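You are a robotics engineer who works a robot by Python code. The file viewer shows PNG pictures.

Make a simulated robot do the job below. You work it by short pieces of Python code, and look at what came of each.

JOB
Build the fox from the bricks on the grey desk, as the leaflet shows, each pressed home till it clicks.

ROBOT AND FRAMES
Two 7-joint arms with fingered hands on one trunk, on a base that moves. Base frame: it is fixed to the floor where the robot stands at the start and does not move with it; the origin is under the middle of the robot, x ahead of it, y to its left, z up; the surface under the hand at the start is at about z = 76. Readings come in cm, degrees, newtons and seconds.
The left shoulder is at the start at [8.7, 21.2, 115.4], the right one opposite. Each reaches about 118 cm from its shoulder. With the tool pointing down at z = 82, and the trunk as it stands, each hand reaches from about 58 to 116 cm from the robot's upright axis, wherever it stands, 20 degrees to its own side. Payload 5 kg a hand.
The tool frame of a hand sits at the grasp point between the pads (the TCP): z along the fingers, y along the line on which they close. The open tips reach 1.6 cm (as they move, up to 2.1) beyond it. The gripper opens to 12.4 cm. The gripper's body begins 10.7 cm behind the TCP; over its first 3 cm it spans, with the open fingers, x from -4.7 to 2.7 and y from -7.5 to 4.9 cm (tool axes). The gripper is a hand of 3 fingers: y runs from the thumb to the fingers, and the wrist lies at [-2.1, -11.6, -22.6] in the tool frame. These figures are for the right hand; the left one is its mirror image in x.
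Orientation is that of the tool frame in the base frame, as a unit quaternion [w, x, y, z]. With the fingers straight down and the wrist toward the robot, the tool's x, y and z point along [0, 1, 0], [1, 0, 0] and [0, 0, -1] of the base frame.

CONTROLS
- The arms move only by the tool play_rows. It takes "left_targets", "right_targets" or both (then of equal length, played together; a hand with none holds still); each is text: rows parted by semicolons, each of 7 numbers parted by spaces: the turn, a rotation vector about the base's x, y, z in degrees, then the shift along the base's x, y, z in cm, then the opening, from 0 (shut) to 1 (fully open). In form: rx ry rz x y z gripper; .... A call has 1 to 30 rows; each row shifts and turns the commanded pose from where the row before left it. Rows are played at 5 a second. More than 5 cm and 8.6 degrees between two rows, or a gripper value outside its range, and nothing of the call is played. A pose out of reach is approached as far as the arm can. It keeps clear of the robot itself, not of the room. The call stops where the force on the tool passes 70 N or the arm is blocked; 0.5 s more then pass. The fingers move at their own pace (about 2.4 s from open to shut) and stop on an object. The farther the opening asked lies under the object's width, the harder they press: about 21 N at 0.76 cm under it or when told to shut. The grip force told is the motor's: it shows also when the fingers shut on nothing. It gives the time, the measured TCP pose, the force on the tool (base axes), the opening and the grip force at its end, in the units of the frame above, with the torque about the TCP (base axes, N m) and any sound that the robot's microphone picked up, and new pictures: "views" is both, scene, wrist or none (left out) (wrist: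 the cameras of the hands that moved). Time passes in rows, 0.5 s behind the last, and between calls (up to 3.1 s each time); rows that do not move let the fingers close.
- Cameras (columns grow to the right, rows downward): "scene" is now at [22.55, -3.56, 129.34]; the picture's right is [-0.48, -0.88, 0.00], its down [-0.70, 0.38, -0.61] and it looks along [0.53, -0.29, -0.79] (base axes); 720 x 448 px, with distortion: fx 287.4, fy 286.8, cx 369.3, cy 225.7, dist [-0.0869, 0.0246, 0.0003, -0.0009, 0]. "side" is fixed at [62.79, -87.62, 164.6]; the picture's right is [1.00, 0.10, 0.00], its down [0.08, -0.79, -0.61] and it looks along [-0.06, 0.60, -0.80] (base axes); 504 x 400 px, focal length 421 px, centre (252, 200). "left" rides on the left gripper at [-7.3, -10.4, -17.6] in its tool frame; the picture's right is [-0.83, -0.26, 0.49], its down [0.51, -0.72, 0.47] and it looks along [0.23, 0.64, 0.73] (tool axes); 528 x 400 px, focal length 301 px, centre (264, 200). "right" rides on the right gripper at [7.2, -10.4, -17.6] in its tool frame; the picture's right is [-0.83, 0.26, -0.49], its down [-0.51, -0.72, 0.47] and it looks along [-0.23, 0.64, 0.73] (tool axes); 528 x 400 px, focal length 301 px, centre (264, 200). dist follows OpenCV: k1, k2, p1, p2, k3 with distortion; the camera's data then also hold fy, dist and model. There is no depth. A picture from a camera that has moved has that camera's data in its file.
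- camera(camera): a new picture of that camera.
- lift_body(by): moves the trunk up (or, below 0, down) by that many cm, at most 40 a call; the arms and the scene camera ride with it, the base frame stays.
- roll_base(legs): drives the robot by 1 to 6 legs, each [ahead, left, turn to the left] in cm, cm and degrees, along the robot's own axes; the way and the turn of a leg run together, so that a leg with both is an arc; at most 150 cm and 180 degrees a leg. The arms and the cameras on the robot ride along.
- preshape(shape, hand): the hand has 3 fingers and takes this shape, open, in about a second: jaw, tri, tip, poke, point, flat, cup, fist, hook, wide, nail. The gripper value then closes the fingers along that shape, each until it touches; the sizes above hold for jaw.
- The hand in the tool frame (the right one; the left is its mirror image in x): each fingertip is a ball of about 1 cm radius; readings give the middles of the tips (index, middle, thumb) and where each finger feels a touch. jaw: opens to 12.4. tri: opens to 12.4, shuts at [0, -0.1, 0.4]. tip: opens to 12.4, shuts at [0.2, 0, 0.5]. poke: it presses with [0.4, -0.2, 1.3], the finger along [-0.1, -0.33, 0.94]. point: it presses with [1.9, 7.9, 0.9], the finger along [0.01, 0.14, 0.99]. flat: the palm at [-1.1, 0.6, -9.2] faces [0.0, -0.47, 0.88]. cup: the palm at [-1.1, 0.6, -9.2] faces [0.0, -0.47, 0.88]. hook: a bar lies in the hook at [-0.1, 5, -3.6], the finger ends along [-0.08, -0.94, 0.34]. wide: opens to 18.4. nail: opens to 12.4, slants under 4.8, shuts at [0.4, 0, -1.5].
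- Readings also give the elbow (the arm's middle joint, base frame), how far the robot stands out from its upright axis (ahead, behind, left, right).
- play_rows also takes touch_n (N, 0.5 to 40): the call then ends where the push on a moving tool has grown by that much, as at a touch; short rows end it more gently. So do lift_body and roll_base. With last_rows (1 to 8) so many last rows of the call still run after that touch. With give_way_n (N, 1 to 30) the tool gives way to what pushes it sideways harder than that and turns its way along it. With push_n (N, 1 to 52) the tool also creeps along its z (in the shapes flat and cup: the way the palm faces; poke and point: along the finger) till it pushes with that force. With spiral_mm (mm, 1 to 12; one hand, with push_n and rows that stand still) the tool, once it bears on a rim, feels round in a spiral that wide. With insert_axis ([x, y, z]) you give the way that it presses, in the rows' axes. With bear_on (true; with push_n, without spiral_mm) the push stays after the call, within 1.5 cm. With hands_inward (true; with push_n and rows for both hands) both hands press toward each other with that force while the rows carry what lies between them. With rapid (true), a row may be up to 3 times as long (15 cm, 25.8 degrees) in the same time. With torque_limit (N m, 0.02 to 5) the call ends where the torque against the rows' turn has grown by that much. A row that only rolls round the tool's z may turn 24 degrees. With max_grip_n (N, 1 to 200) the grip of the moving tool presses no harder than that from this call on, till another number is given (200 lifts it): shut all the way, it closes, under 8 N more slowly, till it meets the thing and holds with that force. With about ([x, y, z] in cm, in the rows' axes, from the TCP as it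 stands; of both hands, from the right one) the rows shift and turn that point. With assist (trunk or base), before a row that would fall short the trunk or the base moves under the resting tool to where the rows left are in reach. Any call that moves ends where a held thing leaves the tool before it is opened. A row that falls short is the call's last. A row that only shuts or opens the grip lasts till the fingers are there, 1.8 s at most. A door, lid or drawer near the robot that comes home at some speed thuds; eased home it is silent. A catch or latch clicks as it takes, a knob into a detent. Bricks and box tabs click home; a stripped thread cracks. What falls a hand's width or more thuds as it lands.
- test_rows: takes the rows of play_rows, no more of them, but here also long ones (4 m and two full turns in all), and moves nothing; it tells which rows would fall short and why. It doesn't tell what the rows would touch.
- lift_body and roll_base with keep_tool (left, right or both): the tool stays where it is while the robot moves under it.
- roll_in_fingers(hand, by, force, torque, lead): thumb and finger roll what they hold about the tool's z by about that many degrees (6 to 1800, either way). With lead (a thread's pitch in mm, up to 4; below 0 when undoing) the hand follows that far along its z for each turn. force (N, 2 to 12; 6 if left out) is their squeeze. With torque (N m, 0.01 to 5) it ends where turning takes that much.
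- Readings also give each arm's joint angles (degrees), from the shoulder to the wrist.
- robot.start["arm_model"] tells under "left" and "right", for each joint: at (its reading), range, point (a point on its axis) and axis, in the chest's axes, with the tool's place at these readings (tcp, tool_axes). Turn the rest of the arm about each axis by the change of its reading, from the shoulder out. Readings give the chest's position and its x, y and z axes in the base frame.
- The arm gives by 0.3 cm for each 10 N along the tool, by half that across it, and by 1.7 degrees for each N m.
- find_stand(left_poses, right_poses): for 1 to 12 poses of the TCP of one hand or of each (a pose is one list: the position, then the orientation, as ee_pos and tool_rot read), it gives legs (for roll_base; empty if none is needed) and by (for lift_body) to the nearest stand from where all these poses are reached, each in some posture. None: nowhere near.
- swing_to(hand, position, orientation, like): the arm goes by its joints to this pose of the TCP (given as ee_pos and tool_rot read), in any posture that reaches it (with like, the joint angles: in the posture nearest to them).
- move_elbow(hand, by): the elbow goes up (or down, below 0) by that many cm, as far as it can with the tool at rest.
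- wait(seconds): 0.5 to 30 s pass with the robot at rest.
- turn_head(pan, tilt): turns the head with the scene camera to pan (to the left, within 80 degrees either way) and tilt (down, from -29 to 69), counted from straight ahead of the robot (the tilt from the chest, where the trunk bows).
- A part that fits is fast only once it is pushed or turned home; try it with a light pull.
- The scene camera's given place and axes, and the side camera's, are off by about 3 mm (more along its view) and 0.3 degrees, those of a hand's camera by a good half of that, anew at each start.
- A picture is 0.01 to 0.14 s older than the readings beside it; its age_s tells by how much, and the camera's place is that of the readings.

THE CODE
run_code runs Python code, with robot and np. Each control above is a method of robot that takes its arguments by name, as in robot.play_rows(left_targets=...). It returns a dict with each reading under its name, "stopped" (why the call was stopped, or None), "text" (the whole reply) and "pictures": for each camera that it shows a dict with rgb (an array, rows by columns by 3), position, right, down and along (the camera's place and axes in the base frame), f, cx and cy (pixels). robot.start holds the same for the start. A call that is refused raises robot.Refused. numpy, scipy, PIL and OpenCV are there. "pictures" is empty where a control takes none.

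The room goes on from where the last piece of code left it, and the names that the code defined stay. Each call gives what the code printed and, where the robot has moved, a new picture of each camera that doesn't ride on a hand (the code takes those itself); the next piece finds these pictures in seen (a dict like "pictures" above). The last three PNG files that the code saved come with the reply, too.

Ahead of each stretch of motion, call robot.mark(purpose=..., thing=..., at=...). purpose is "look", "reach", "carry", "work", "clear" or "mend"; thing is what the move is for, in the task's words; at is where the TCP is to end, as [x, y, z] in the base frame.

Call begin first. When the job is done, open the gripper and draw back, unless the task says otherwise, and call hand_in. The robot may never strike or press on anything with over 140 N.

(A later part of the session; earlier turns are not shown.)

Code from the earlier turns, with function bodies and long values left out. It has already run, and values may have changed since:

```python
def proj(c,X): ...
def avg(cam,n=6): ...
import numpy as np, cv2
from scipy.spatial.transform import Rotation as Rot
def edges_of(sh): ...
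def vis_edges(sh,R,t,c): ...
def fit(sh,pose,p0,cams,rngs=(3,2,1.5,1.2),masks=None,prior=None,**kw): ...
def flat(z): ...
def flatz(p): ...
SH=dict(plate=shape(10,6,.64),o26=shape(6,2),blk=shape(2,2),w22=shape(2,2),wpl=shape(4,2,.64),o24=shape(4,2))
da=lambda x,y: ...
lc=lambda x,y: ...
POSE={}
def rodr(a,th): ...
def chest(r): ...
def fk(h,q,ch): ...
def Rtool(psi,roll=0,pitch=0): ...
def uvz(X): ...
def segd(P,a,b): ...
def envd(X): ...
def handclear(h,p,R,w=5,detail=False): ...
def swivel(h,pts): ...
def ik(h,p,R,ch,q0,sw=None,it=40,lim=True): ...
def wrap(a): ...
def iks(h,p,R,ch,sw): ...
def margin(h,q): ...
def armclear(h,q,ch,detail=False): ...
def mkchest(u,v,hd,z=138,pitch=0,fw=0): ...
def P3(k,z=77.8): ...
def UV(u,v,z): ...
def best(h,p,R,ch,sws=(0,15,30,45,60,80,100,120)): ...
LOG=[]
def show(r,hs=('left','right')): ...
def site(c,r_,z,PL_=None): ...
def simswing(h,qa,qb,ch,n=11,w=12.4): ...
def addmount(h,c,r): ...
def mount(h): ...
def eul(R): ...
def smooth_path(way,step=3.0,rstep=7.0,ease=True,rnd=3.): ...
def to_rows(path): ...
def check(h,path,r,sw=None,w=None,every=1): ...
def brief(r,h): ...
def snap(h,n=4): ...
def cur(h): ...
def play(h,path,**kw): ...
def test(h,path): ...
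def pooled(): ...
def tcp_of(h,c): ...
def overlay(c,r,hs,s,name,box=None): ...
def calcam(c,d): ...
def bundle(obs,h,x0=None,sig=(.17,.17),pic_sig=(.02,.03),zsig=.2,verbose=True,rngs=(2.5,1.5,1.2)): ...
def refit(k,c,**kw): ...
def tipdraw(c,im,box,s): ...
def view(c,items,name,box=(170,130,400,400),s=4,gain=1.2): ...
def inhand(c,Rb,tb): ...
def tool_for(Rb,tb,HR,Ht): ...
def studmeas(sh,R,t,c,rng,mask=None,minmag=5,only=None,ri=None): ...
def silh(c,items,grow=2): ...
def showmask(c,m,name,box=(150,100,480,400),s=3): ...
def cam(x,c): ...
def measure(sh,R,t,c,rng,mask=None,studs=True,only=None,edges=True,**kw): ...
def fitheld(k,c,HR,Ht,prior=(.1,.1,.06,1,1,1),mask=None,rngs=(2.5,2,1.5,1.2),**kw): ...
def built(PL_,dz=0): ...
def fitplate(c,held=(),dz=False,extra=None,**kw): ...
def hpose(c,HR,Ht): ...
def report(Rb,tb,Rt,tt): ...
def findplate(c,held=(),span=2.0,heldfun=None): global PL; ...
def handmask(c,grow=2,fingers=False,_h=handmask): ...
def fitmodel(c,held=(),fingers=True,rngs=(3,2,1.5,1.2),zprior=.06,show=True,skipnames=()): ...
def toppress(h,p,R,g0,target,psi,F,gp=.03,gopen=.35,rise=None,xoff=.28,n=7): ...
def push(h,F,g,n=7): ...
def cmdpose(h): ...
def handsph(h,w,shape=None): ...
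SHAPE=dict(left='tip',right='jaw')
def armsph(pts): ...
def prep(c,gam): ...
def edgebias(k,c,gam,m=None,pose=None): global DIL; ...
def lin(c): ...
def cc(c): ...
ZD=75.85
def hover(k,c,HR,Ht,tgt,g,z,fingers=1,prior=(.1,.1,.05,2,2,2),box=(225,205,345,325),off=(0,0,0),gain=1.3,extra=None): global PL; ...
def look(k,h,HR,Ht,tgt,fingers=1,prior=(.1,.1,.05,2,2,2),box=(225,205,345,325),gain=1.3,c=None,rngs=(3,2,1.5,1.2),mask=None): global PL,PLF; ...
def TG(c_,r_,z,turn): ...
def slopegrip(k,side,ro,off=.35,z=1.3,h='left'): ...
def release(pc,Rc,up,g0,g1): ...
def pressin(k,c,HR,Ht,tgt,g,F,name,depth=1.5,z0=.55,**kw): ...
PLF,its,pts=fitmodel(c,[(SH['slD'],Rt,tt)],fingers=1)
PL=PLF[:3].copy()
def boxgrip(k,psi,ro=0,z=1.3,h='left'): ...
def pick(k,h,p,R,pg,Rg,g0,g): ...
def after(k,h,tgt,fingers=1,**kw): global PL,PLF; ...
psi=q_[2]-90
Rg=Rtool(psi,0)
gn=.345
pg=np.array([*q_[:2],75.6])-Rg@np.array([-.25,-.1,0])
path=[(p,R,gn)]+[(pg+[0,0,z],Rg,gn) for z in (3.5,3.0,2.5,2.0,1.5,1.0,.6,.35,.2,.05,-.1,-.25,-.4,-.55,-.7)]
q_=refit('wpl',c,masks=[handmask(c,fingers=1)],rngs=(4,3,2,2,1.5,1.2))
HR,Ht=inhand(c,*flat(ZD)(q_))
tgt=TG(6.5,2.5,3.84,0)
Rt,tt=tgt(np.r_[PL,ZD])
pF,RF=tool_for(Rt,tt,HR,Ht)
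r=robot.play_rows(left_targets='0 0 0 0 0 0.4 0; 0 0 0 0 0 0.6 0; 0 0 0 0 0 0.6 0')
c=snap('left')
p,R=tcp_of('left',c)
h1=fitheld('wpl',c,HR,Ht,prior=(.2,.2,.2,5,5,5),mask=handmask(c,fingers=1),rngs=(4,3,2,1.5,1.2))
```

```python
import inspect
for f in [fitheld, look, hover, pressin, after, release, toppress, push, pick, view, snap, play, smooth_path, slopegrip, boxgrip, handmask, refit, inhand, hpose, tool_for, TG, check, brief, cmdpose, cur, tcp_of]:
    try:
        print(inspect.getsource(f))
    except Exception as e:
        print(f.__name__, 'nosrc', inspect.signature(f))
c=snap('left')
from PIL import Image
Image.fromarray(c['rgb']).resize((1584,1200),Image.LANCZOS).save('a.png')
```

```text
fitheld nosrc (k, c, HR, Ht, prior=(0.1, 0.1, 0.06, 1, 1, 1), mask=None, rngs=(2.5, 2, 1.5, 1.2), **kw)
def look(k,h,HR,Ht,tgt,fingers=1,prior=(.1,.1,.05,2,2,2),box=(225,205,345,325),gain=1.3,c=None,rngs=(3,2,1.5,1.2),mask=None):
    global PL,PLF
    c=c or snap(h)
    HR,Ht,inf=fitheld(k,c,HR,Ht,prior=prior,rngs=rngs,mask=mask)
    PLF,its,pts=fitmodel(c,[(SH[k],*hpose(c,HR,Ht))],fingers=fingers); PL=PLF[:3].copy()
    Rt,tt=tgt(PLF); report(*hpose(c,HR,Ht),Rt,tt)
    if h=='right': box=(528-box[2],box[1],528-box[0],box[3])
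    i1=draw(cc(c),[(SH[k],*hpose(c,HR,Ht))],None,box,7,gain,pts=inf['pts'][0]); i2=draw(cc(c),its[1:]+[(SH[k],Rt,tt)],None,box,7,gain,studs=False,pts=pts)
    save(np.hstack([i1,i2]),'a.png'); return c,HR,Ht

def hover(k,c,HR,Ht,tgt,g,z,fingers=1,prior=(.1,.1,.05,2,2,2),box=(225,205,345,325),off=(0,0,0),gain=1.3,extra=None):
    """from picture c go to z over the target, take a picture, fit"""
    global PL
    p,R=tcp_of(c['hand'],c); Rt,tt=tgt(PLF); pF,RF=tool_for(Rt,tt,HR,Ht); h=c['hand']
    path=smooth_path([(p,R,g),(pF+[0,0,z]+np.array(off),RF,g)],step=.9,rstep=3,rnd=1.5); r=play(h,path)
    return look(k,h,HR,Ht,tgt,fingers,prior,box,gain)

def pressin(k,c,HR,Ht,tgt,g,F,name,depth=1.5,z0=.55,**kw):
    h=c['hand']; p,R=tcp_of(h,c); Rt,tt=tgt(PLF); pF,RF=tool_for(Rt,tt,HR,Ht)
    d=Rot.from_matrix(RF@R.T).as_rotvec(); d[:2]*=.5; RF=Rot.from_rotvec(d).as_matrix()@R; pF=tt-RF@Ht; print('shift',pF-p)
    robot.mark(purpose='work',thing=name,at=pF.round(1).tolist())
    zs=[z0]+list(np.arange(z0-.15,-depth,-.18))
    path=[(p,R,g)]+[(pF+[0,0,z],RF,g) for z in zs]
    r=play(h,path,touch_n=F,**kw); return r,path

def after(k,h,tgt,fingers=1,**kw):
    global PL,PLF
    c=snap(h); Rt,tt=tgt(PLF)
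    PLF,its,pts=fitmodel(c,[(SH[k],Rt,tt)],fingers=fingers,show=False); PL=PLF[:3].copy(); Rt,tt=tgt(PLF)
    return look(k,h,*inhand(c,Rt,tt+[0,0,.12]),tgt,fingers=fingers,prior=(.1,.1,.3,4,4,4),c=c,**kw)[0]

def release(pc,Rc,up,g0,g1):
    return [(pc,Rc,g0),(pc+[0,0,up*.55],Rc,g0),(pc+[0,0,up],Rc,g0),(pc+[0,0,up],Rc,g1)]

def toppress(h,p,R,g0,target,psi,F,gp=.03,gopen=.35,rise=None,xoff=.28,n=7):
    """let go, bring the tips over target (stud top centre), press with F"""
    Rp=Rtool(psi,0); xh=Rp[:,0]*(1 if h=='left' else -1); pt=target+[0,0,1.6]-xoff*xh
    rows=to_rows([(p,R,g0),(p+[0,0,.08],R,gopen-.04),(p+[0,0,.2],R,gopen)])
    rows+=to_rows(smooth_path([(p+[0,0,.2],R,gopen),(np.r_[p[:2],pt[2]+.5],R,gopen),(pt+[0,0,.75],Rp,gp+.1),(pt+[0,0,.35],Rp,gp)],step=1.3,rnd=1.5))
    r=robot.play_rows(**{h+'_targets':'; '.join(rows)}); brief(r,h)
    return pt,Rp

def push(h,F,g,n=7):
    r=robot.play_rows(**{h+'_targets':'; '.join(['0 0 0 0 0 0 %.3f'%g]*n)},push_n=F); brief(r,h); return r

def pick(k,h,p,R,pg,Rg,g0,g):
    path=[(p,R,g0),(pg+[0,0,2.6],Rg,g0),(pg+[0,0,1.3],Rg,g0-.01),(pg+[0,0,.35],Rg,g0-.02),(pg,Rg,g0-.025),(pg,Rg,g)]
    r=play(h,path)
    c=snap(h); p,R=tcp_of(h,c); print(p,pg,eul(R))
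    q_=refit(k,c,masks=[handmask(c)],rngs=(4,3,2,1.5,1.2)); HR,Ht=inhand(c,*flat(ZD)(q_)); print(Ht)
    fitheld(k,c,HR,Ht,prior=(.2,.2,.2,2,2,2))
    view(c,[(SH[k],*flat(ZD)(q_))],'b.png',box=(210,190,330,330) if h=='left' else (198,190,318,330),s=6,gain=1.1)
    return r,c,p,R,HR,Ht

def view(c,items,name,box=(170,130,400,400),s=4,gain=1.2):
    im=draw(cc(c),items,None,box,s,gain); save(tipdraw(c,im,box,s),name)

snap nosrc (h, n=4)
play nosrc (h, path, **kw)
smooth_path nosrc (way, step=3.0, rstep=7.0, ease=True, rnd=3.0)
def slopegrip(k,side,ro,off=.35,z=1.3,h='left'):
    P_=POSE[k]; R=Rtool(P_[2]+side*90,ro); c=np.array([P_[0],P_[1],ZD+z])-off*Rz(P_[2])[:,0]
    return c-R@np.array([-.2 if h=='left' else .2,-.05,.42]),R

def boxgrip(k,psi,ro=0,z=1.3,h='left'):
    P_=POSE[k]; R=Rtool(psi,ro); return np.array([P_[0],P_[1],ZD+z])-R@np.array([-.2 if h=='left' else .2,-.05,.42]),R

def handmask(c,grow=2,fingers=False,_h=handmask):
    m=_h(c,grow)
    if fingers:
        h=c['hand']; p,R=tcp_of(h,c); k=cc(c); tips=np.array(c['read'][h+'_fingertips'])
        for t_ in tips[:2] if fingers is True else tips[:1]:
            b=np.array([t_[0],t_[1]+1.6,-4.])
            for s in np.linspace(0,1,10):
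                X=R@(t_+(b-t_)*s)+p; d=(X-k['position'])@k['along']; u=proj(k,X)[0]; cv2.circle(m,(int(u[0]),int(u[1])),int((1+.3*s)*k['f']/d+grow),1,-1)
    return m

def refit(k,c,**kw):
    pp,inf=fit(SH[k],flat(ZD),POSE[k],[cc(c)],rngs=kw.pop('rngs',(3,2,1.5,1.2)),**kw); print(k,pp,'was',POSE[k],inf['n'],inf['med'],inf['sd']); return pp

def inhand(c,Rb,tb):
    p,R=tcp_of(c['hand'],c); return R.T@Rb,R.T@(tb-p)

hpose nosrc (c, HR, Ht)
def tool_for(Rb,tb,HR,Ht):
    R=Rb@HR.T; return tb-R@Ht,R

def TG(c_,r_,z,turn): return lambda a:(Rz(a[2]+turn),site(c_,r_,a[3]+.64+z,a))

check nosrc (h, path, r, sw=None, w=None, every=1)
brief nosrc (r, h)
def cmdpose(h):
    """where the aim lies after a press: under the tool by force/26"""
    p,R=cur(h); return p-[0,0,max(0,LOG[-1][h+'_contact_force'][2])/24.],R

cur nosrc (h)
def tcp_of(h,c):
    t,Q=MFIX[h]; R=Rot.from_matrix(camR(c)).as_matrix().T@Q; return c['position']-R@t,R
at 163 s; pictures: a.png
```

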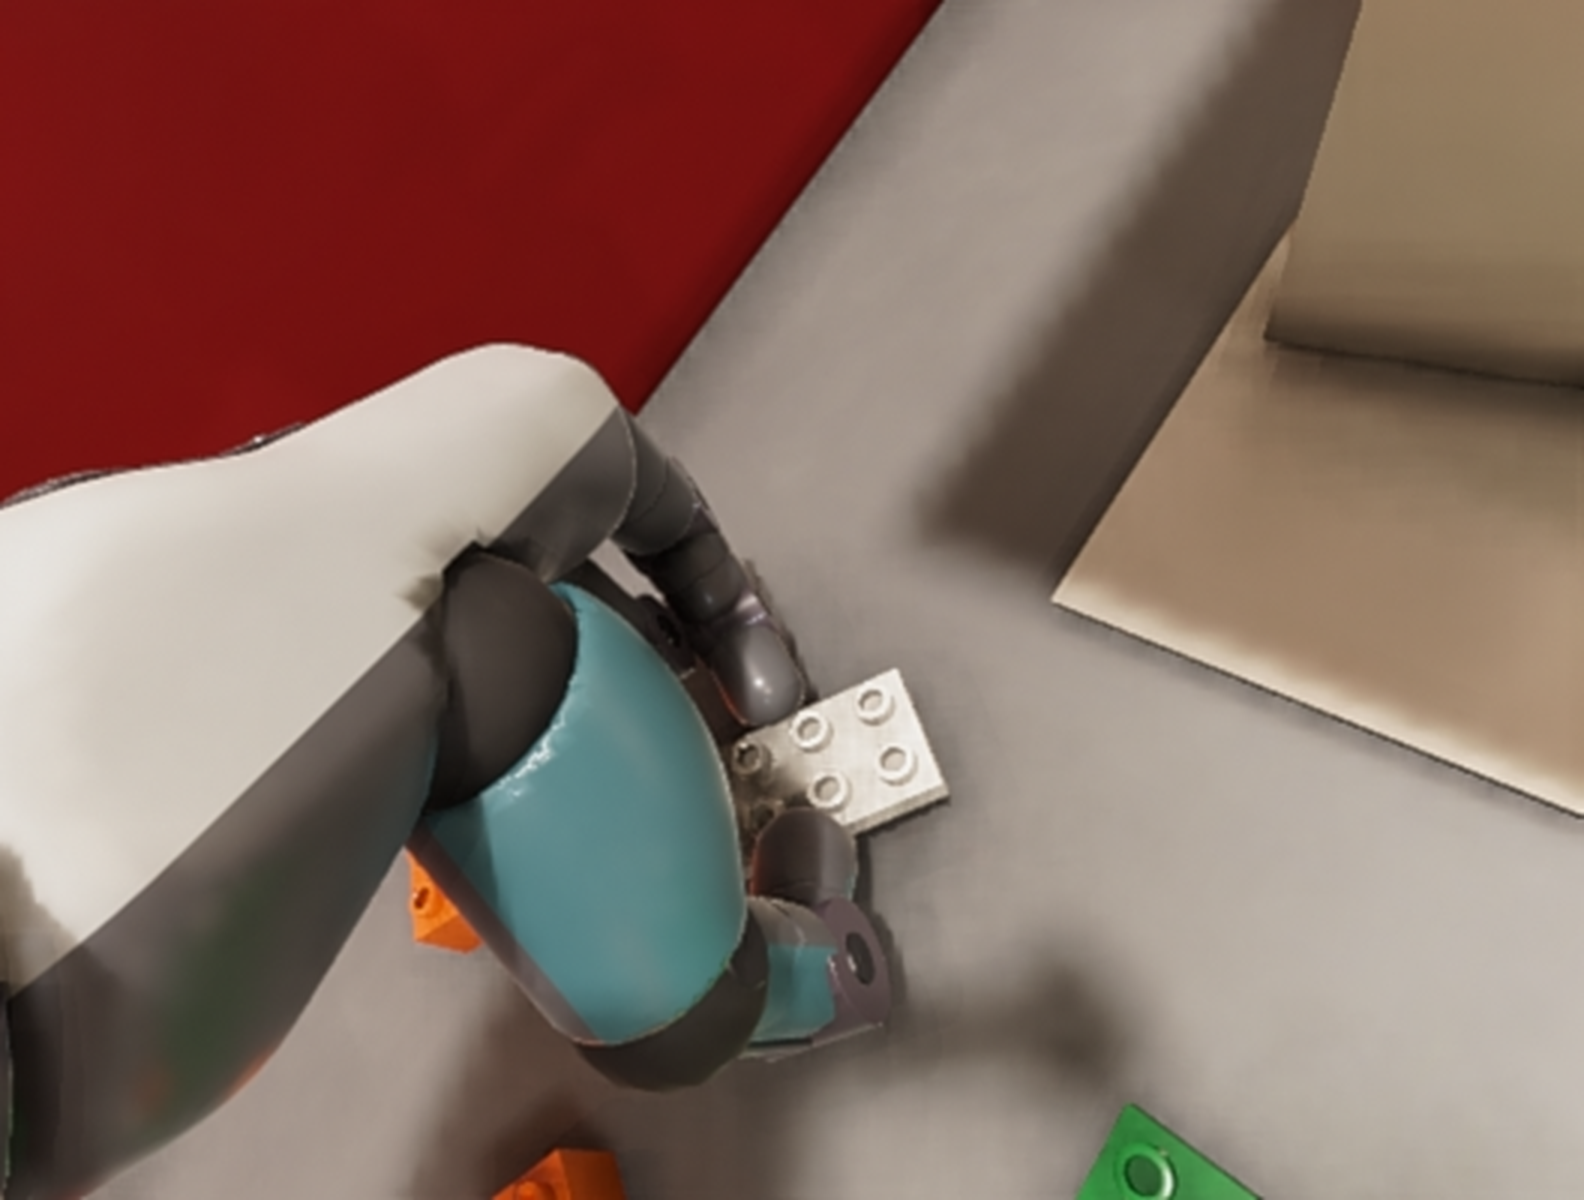

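```python
box=(230,210,330,300); s=12
im=Image.fromarray(np.clip(c['rgb'],0,255).astype(np.uint8)).crop(box).resize(((box[2]-box[0])*s,(box[3]-box[1])*s),Image.BICUBIC); im.save('a.png')
print(c.keys()); print({k:v for k,v in c['read'].items() if k.startswith('left') })
print(HR,Ht); print(tcp_of('left',c)); print(type(SH['wpl']), SH['wpl'].keys() if isinstance(SH['wpl'],dict) else len(SH['wpl']))
sd=avg('side'); sc=avg('scene')
for nm,k in (('b',sd),('c',sc)):
    u=proj(k,np.array([74,-12.65,77.]))[0]; print(u)
    b=(int(u[0])-40,int(u[1])-40,int(u[0])+40,int(u[1])+40)
    Image.fromarray(np.clip(k['rgb'],0,255).astype(np.uint8)).crop(b).resize((800,800),Image.BICUBIC).save(nm+'.png')
```

```text
dict_keys(['position', 'right', 'down', 'along', 'f', 'cx', 'cy', 'age_s', 'rgb', 'hand', 'read'])
{'left_ee_pos': [74.14, -12.7, 77.11], 'left_tool_rot': [-0.001, 0.909, 0.416, -0.003], 'left_contact_force': [-0.3, 0.0, 0.2], 'left_ft_torque': [-0.01, 0.01, -0.01], 'left_width': 2.31, 'left_grasp_force': 5.4, 'left_shape': 'nail', 'left_fingertips': [[-0.52, 2.1, -1.41], [1.27, -0.24, -6.96], [-0.27, -2.46, -1.64]], 'left_touch': [[0.08, 1.37, -0.62], None, [0.15, -1.66, -0.55]], 'left_joint angles': [69.7, 61.6, -98.1, 106.0, 32.9, -30.8, 48.1], 'left_elbow': [49.03, 30.04, 122.41], "left joints allow a turn about the tool's z of": [20.0, -150.0]}
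[[ 1.    0.01 -0.01]
 [ 0.01 -1.   -0.01]
 [-0.01  0.01 -1.  ]] [-0.17 -0.06 -0.25]
(array([ 73.95, -12.64,  77.06]), array([[ 0.65,  0.76, -0.01],
       [ 0.76, -0.65,  0.  ],
       [-0.  , -0.01, -1.  ]]))
<class 'dict'> dict_keys(['F', 'st', 'sr', 'sh', 'h', 'a', 'b'])
[319.7  179.99]
[192.68 314.27]
at 163 s; pictures: a.png, b.png, c.png
```

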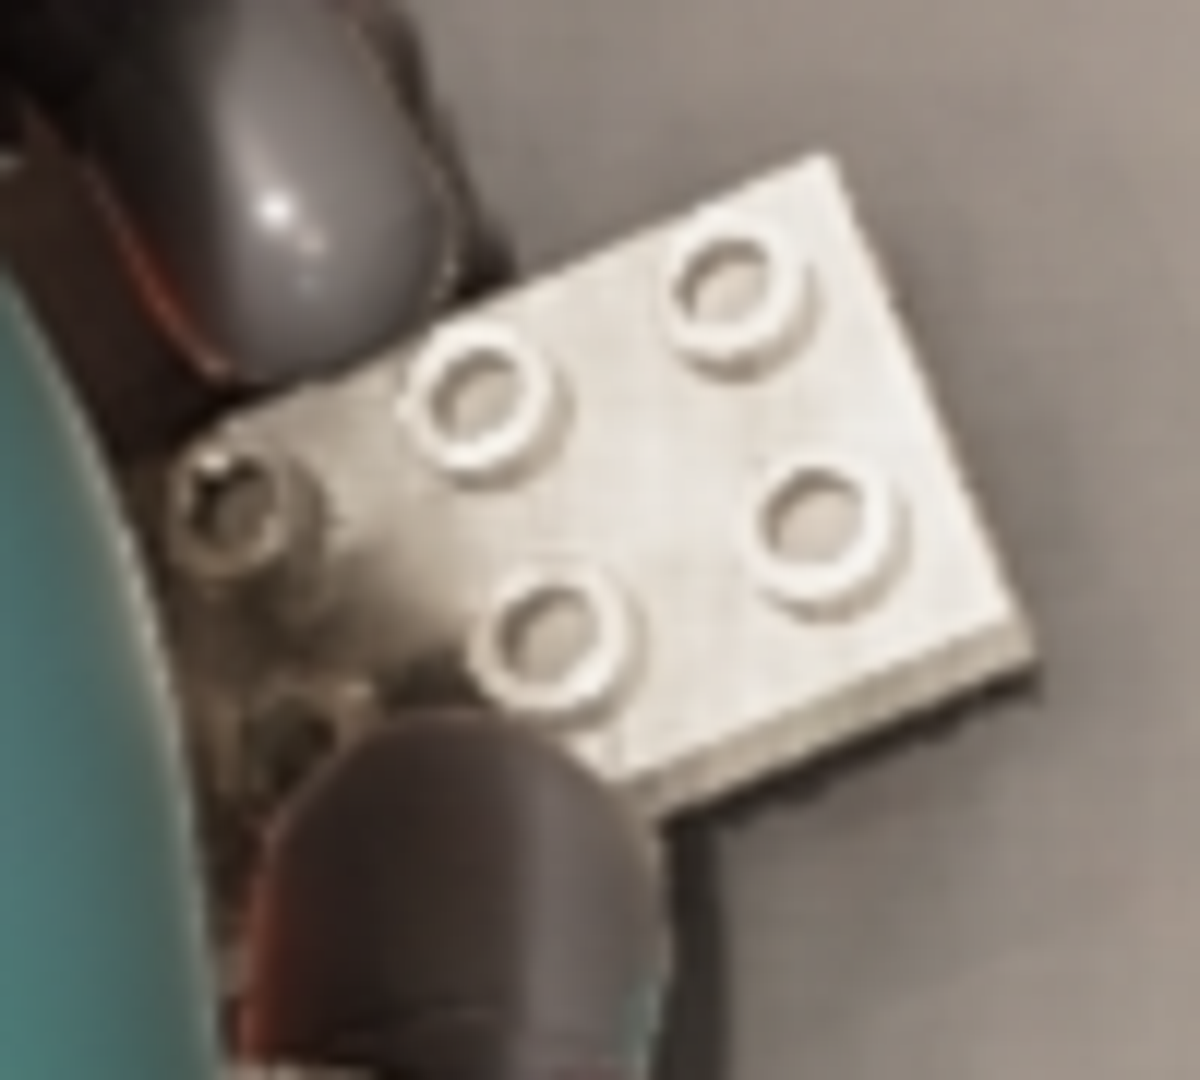

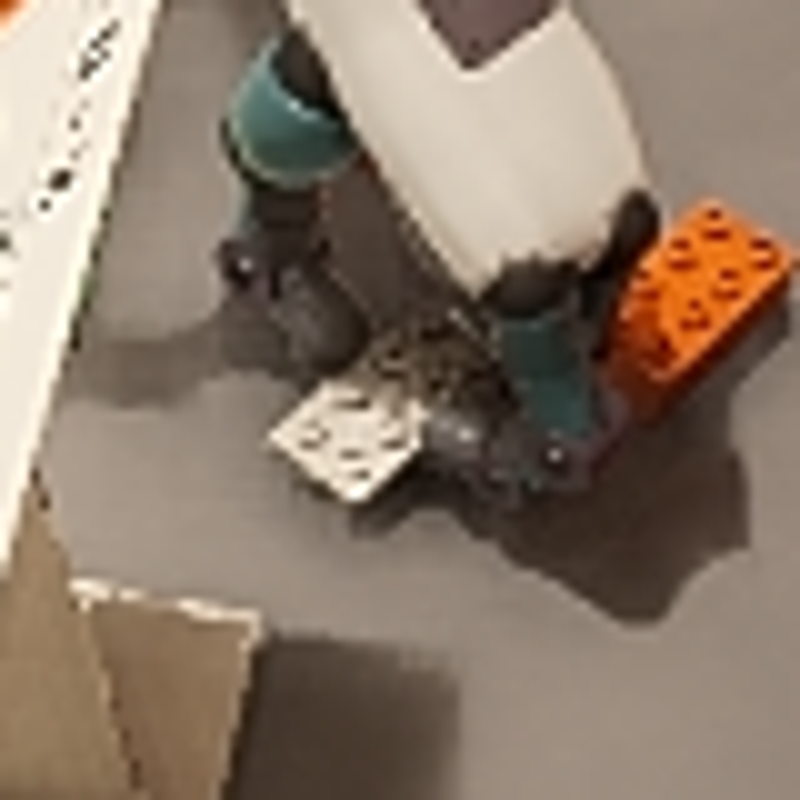

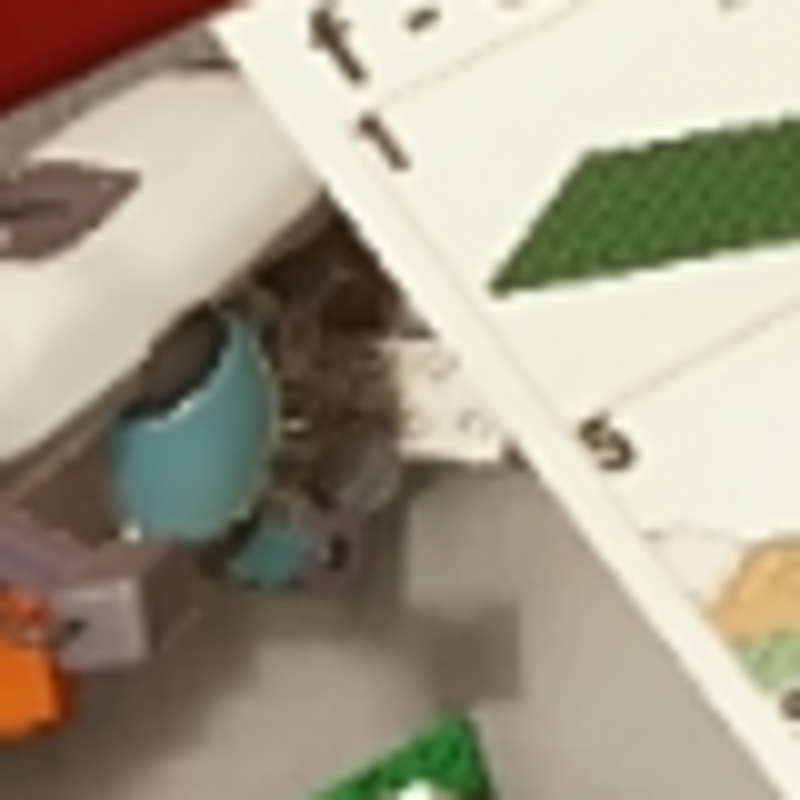

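```python
from scipy.optimize import least_squares
S=SH['wpl']; print({k:v for k,v in S.items() if k not in 'F'})
a_,b_=3.18,1.58
M=np.array([[-2.4,-.8,1.0],[-.8,-.8,1.],[.8,-.8,1.],[-2.4,.8,1.],[-.8,.8,1.],[.8,.8,1.],[-a_,-b_,.64],[-a_,b_,.64],[-a_,b_,0]])
U=np.array([[730,287],[477,397],[230,508],[818,523],[548,635],[288,745],[826,150],[1012,607],[1038,657]])/12.+[230,210]
k=cc(c); p,R=tcp_of('left',c)
Rb,tb=hpose(c,HR,Ht)
for off in (0,.5):
  for rx0 in (-20,0,20):
    def res(x):
        Rn=R@Rot.from_rotvec(x[3:],degrees=True).as_matrix()@HR; tn=p+R@x[:3]
        return (proj(k,M@Rn.T+tn)+off-U).ravel()
    o=least_squares(res,np.r_[Ht,rx0,0,0]); x=o.x
    Rn=R@Rot.from_rotvec(x[3:],degrees=True).as_matrix()@HR; tn=p+R@x[:3]
    print(off,x,np.std(o.fun),'corner z',(np.array([[-a_,-b_,0],[-a_,b_,0],[a_,-b_,0],[a_,b_,0]])@Rn.T+tn)[:,2]-ZD)
HR1=R.T@Rn; Ht1=x[:3]
h2=fitheld('wpl',c,HR1,Ht1,prior=(.2,.2,.3,5,5,5),rngs=(2,1.5,1.2))
view(c,[(SH['wpl'],*hpose(c,h2[0],h2[1]))],'a.png',box=box,s=10,gain=.9)
Rn,tn=hpose(c,h2[0],h2[1]); print((np.array([[-a_,-b_,0],[-a_,b_,0],[a_,-b_,0],[a_,b_,0]])@Rn.T+tn)[:,2]-ZD)
```

```text
{'st': array([[-2.4 , -0.8 ,  0.64],
       [-2.4 ,  0.8 ,  0.64],
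       [-0.8 , -0.8 ,  0.64],
       [-0.8 ,  0.8 ,  0.64],
       [ 0.8 , -0.8 ,  0.64],
       [ 0.8 ,  0.8 ,  0.64],
       [ 2.4 , -0.8 ,  0.64],
       [ 2.4 ,  0.8 ,  0.64]]), 'sr': 0.47, 'sh': 0.36, 'h': 0.64, 'a': 3.1900000000000004, 'b': 1.59}
0 [-0.16 -0.19 -0.15  0.77  7.87  0.6 ] 0.19961584133399454 corner z [0.89 0.94 1.76 1.82]
0 [-0.16 -0.19 -0.15  0.77  7.87  0.6 ] 0.1996158411204227 corner z [0.89 0.94 1.76 1.82]
0 [-0.16 -0.19 -0.15  0.77  7.87  0.6 ] 0.19961584124210827 corner z [0.89 0.94 1.76 1.82]
0.5 [-0.15 -0.15 -0.18  0.62  7.93  0.6 ] 0.19738041541914317 corner z [0.93 0.97 1.81 1.85]
0.5 [-0.15 -0.15 -0.18  0.62  7.93  0.6 ] 0.19738041507558515 corner z [0.93 0.97 1.81 1.85]
0.5 [-0.15 -0.15 -0.18  0.62  7.93  0.6 ] 0.1973804154684322 corner z [0.93 0.97 1.81 1.85]
held wpl moved by [0.004, -0.002, -0.086, -0.419, -0.543, 0.371] 142 0.11 sd [0.01 0.04 0.07 0.48 0.5  0.25]
[0.83 0.85 1.77 1.78]
at 163 s; pictures: a.png
```

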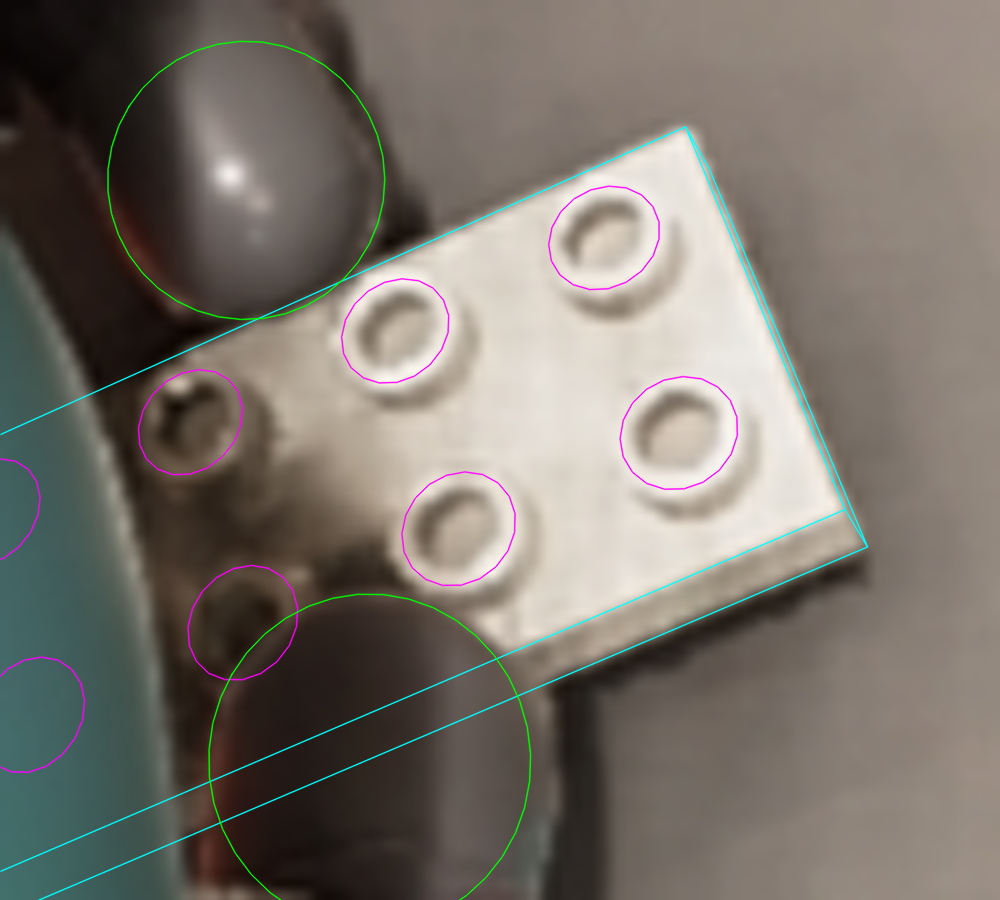

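```python
HR,Ht=h2[0],h2[1]
tgt=TG(6.5,2.5,3.84,0); print(PLF)
Rt,tt=tgt(PLF); pF,RF=tool_for(Rt,tt,HR,Ht); print(pF,eul(RF),tt)
p,R=tcp_of('left',c); print(p,eul(R))
Rm=Rot.from_rotvec(Rot.from_matrix(RF@R.T).as_rotvec()*.3).as_matrix()@R
way=[(p,R,0),(np.r_[p[:2]+(pF-p)[:2]*.08,82.],Rm,0),(np.r_[pF[:2]-(pF-p)[:2]*.2,pF[2]+3.6],RF,0),(pF+[0,0,2.2],RF,0)]
path=smooth_path(way,step=1.8,rstep=5,rnd=2.5); print(len(path))
print(SHAPE)
print(check('left',path,LOG[-1],every=2)); print(test('left',path))
```

```text
[61.47 -1.78 83.16 75.82]
[62.    1.49 80.18] [-6.26 -8.75  0.17] [61.85  1.4  80.3 ]
[ 73.95 -12.64  77.06] [-40.76  -0.27   0.38]
16
{'left': 'tip', 'right': 'jaw'}
0 [75.  -2.2 77.1] [-41.  -0.   0.] g0.00 True [ 69  62 -98 106  33 -31  48] sw77 hand 3.3 11 desk arm 12.4 0 leaflet
2 [74.7 -1.9 78.5] [-38.  -1.   0.] g0.00 True [ 70  63 -98 108  31 -33  53] sw77 hand 4.7 11 desk arm 12.7 0 leaflet
4 [73.7 -1.  81.4] [-31.  -3.  -0.] g0.00 True [ 72  66 -99 113  28 -37  62] sw77 hand 6.0 8 leaflet arm 13.9 0 leaflet
6 [71.4  1.1 82.5] [-24.  -4.  -0.] g0.00 True [ 68  70 -95 117  24 -39  70] sw77 hand 8.3 8 leaflet arm 16.5 0 leaflet
8 [68.8  3.4 82.9] [-18.  -6.  -0.] g0.00 True [ 59  74 -87 121  21 -42  76] sw77 hand 9.2 11 desk arm 19.4 0 leaflet
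10 [66.1  5.8 83.4] [-11.  -7.  -0.] g0.00 True [ 45  77 -73 124  18 -44  81] sw77 hand 9.7 11 desk arm 22.4 0 leaflet
12 [63.4  8.1 83.4] [-7. -9.  0.] g0.00 True [ 20  79 -50 126  16 -45  83] sw77 hand 9.7 11 desk arm 25.3 0 leaflet
14 [61.4  9.9 82.5] [-6. -9.  0.] g0.00 True [ -1  78 -30 127  15 -43  81] sw77 hand 8.8 11 desk arm 25.0 0 desk
15 [61.2 10.2 82.4] [-6. -9.  0.] g0.00 True [ -4  78 -27 127  15 -43  80] sw77 hand 8.7 11 desk arm 24.9 0 desk
None
every row is in reach
left fingertips at the last pose, as now bent (base frame): [[64.2, 0.9, 83.9], [62.1, 3.8, 89.0], [59.6, 1.7, 84.0]]
None
at 163 s; pictures: scene, side
```

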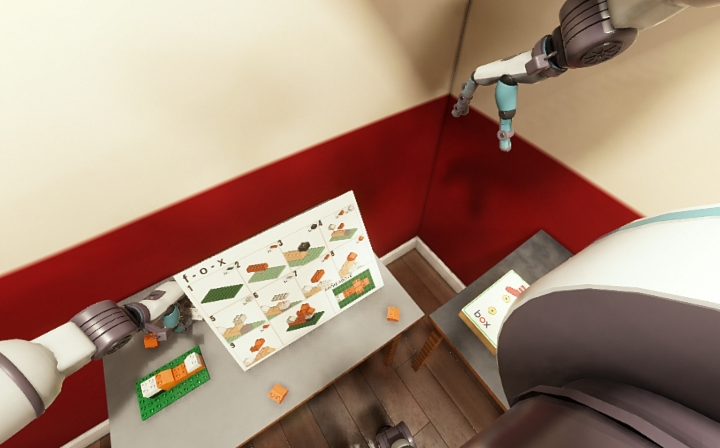

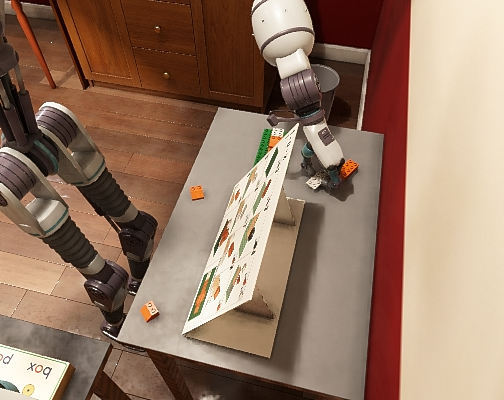

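```python
robot.mark(purpose='carry',thing='white 2x4 plate',at=pF.round(1).tolist())
r=play('left',path)
c=snap('left')
h3=fitheld('wpl',c,HR,Ht,prior=(.2,.2,.3,5,5,5),rngs=(3,2,1.5,1.2))
view(c,[(SH['wpl'],*hpose(c,h3[0],h3[1]))],'a.png',box=(215,195,365,335),s=7,gain=.9)
```

```text
t 166.2 stopped None | p [62.05  1.45 82.35] eul [-6.19 -8.62  0.18] F [-0.7, 0.2, -0.8] T [-0.01, -0.02, 0.0] w 2.31 gf 5.0
   q [ 52.7  83.9 -88.8 127.1   7.6 -41.5  95.9] sw 66 tips [[-0.52, 2.1, -1.41], [1.27, -0.24, -6.96], [-0.27, -2.46, -1.64]] hand 8.6 11 desk arm 25.3 0 desk
   >> left_touch: [[0.07, 1.4, -0.64], -, [0.16, -1.66, -0.43]]
   >> left joints allow a turn about the tool's z of: [30.0, -110.0]
held wpl moved by [-0.024, 0.035, 0.035, 0.359, -0.443, -0.41] 143 0.12 sd [0.01 0.04 0.07 0.47 0.48 0.25]
at 166 s; pictures: scene, side, a.png
```

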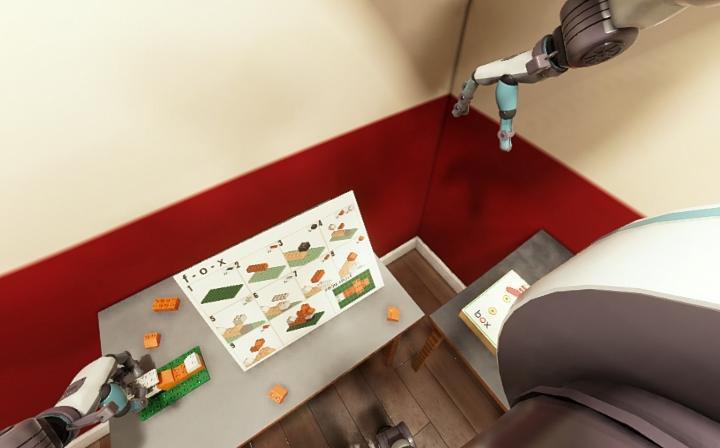

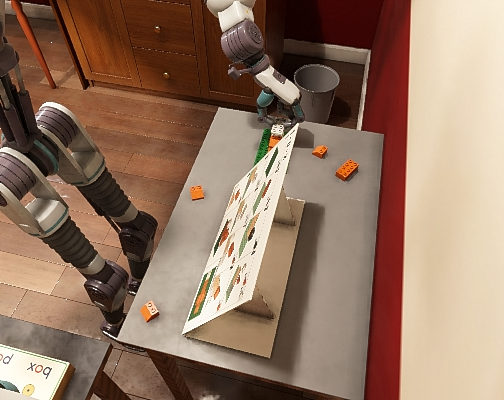

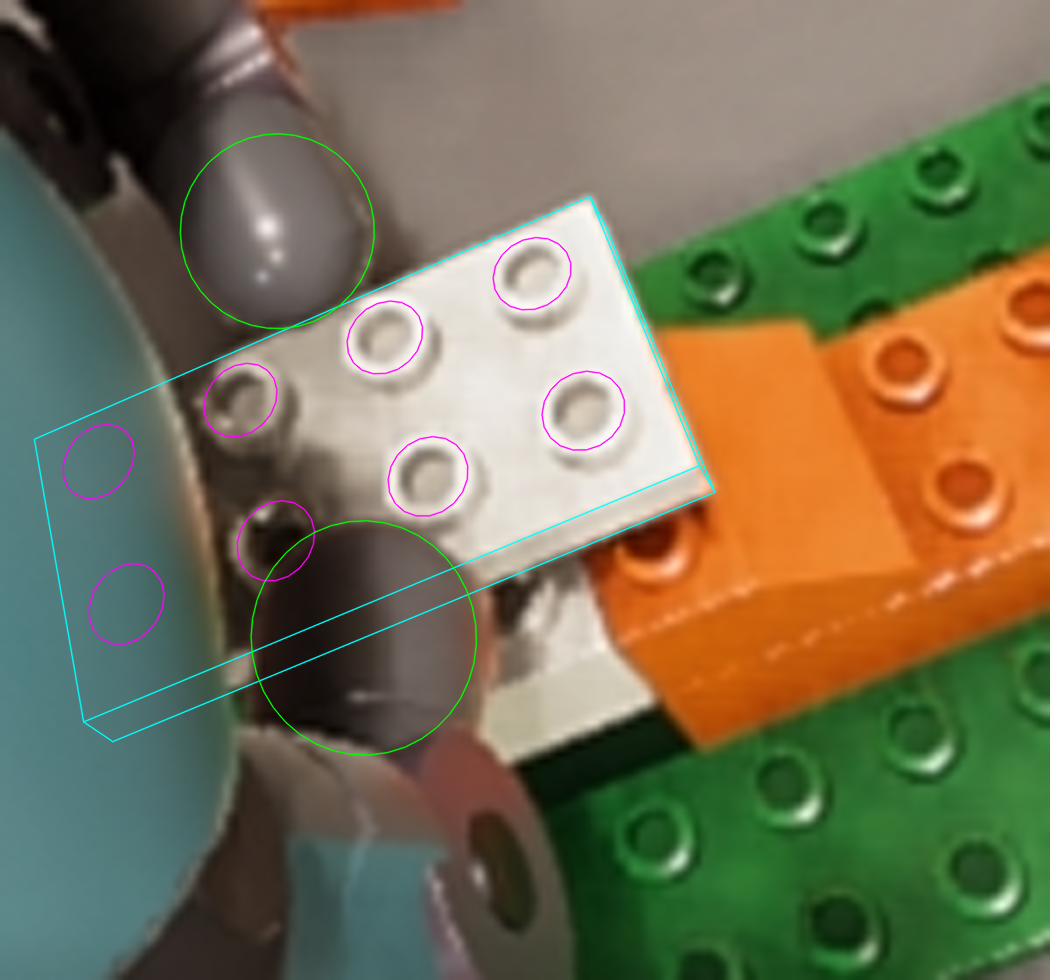

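```python
HR,Ht=h3[0],h3[1]
c,HR,Ht=look('wpl','left',HR,Ht,tgt,c=c,box=(235,195,385,335),gain=1.0)
print(PLF,Ht)
```

```text
held wpl moved by [-0.0, 0.001, 0.002, 0.01, -0.006, 0.003] 143 0.12 sd [0.01 0.02 0.04 0.38 0.44 0.24]
model [61.35 -1.6  83.09 75.86] [(0, 484), (1, 82), (3, 102), (4, 50), (5, 13)] med 0.11 sd [0.   0.   0.02 0.01]
brick off target (along fox, across, up): [-0.148, -0.094, 2.26] turn [0.26, -0.77, -0.14]
[61.35 -1.6  83.09 75.86] [-0.15 -0.19 -0.13]
at 166 s; pictures: none, as the robot has not moved
```

```python
import os
im=Image.open('a.png'); print(im.size, os.getcwd()); im.resize((im.size[0]*3//4,im.size[1]*3//4)).save('b.png')
```

```text
(2100, 980) /workdir/runs/start0
at 166 s; pictures: b.png
```

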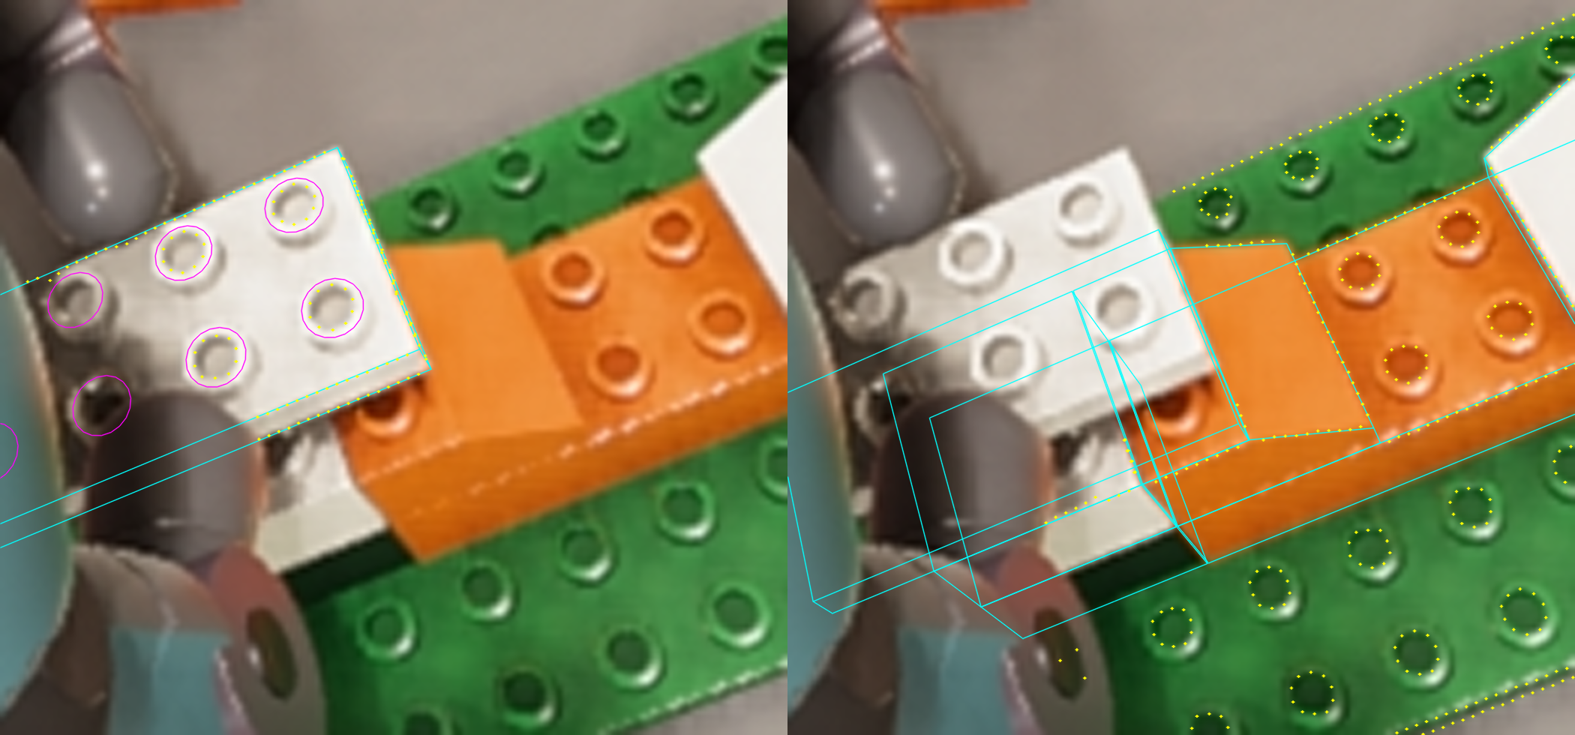

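```python
c,HR,Ht=hover('wpl',c,HR,Ht,tgt,0,.75,box=(235,205,355,315),gain=1.0); print(Ht)
```

```text
t 167.2 stopped None | p [62.09  1.56 80.79] eul [-6.01 -9.17 -0.08] F [-1.4, 0.2, -0.8] T [-0.01, 0.0, -0.04] w 2.27 gf 4.8
   q [ 51.4  83.2 -89.  125.4   5.2 -39.9  98. ] sw 65 tips [[-0.52, 2.1, -1.41], [1.27, -0.24, -6.96], [-0.27, -2.46, -1.64]] hand 7.1 11 desk arm 23.8 0 desk
   >> left_touch: [[0.11, 1.41, -0.61], -, [0.18, -1.76, -0.52]]
   >> left joints allow a turn about the tool's z of: [30.0, -110.0]
held wpl moved by [-0.017, 0.011, -0.027, -1.224, -0.074, 1.664] 144 0.11 sd [0.01 0.02 0.04 0.39 0.42 0.23]
model [61.52 -1.6  83.12 75.83] [(0, 487), (1, 84), (2, 1), (3, 110), (4, 47), (5, 5)] med 0.11 sd [0.   0.   0.02 0.01]
brick off target (along fox, across, up): [0.011, -0.025, 0.728] turn [-0.97, -0.11, 1.5]
[-0.16 -0.18 -0.1 ]
at 167 s; pictures: scene, side, a.png
```

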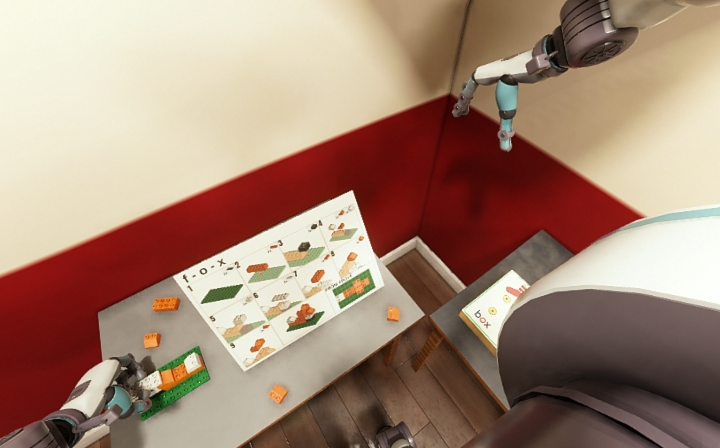

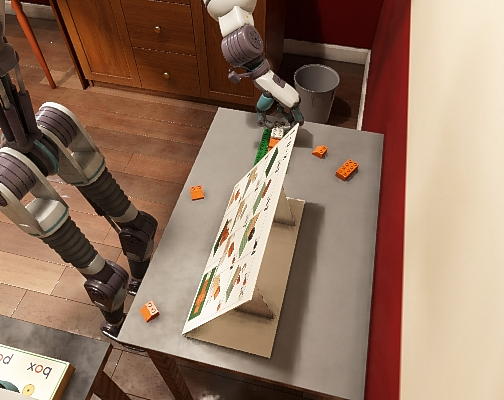

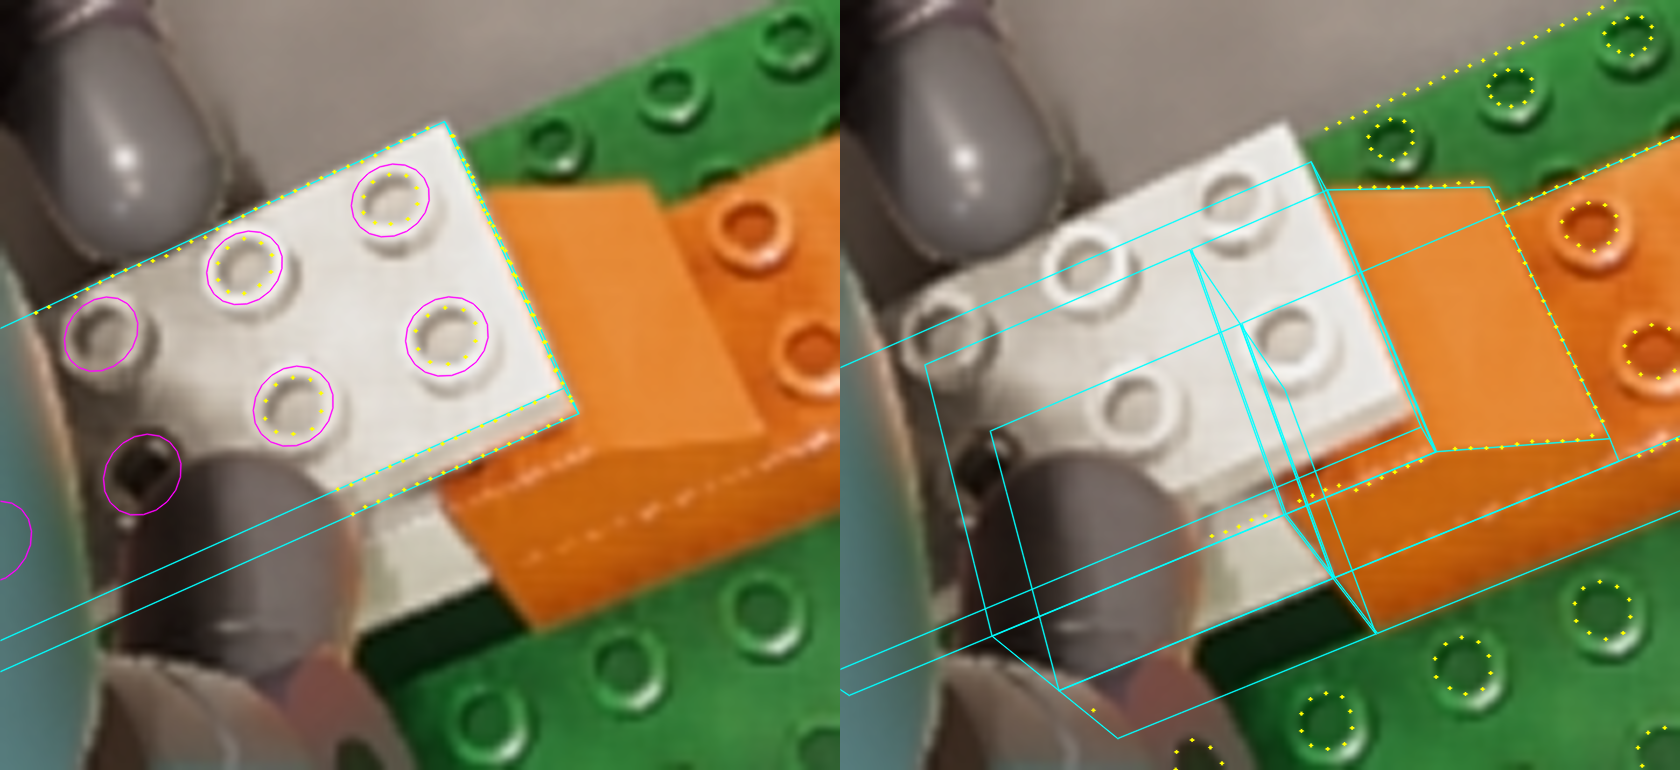

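```python
r,path=pressin('wpl',c,HR,Ht,tgt,0,5,'white 2x4 plate',depth=.05)
c=snap('left')
c,HR,Ht=look('wpl','left',HR,Ht,tgt,c=c,box=(235,205,355,315),gain=1.0,prior=(.1,.1,.2,4,4,4)); print(Ht)
```

```text
shift [-0.02 -0.01 -0.73]
t 168.8 stopped stopped in row 4 (left hand): the force on the tool changed by as much as was asked; the commanded pose now lies on the row's line, as far along as the tool got | p [61.96  1.6  80.51] eul [-7.67 -9.53  0.26] F [0.6, -0.3, -0.4] T [-0.03, 0.03, 0.02] w 2.3 gf 4.3
   q [ 51.2  83.1 -89.  124.6   5.6 -37.9  96.7] sw 65 tips [[-0.52, 2.1, -1.41], [1.27, -0.24, -6.96], [-0.37, -2.53, -1.63]] hand 6.8 11 desk arm 23.4 0 desk
   >> left_touch: [[0.13, 1.34, -0.63], -, [0.04, -1.79, -0.56]]
   >> left joints allow a turn about the tool's z of: [30.0, -120.0]
   >> stopped in row 4 (left hand): the force on the tool changed by as much as was asked; the commanded pose now lies on the row's line, as far along as the tool got
held wpl moved by [0.01, -0.015, 0.043, 0.056, 1.108, -0.033] 144 0.15 sd [0.01 0.04 0.07 0.49 0.47 0.25]
model [61.41 -1.7  82.92 75.87] [(0, 478), (1, 84), (3, 109), (4, 36)] med 0.11 sd [0.   0.   0.02 0.01]
brick off target (along fox, across, up): [0.012, 0.031, 0.357] turn [-0.66, 1.46, 0.06]
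[-0.17 -0.17 -0.14]
at 169 s; pictures: scene, side, a.png
```

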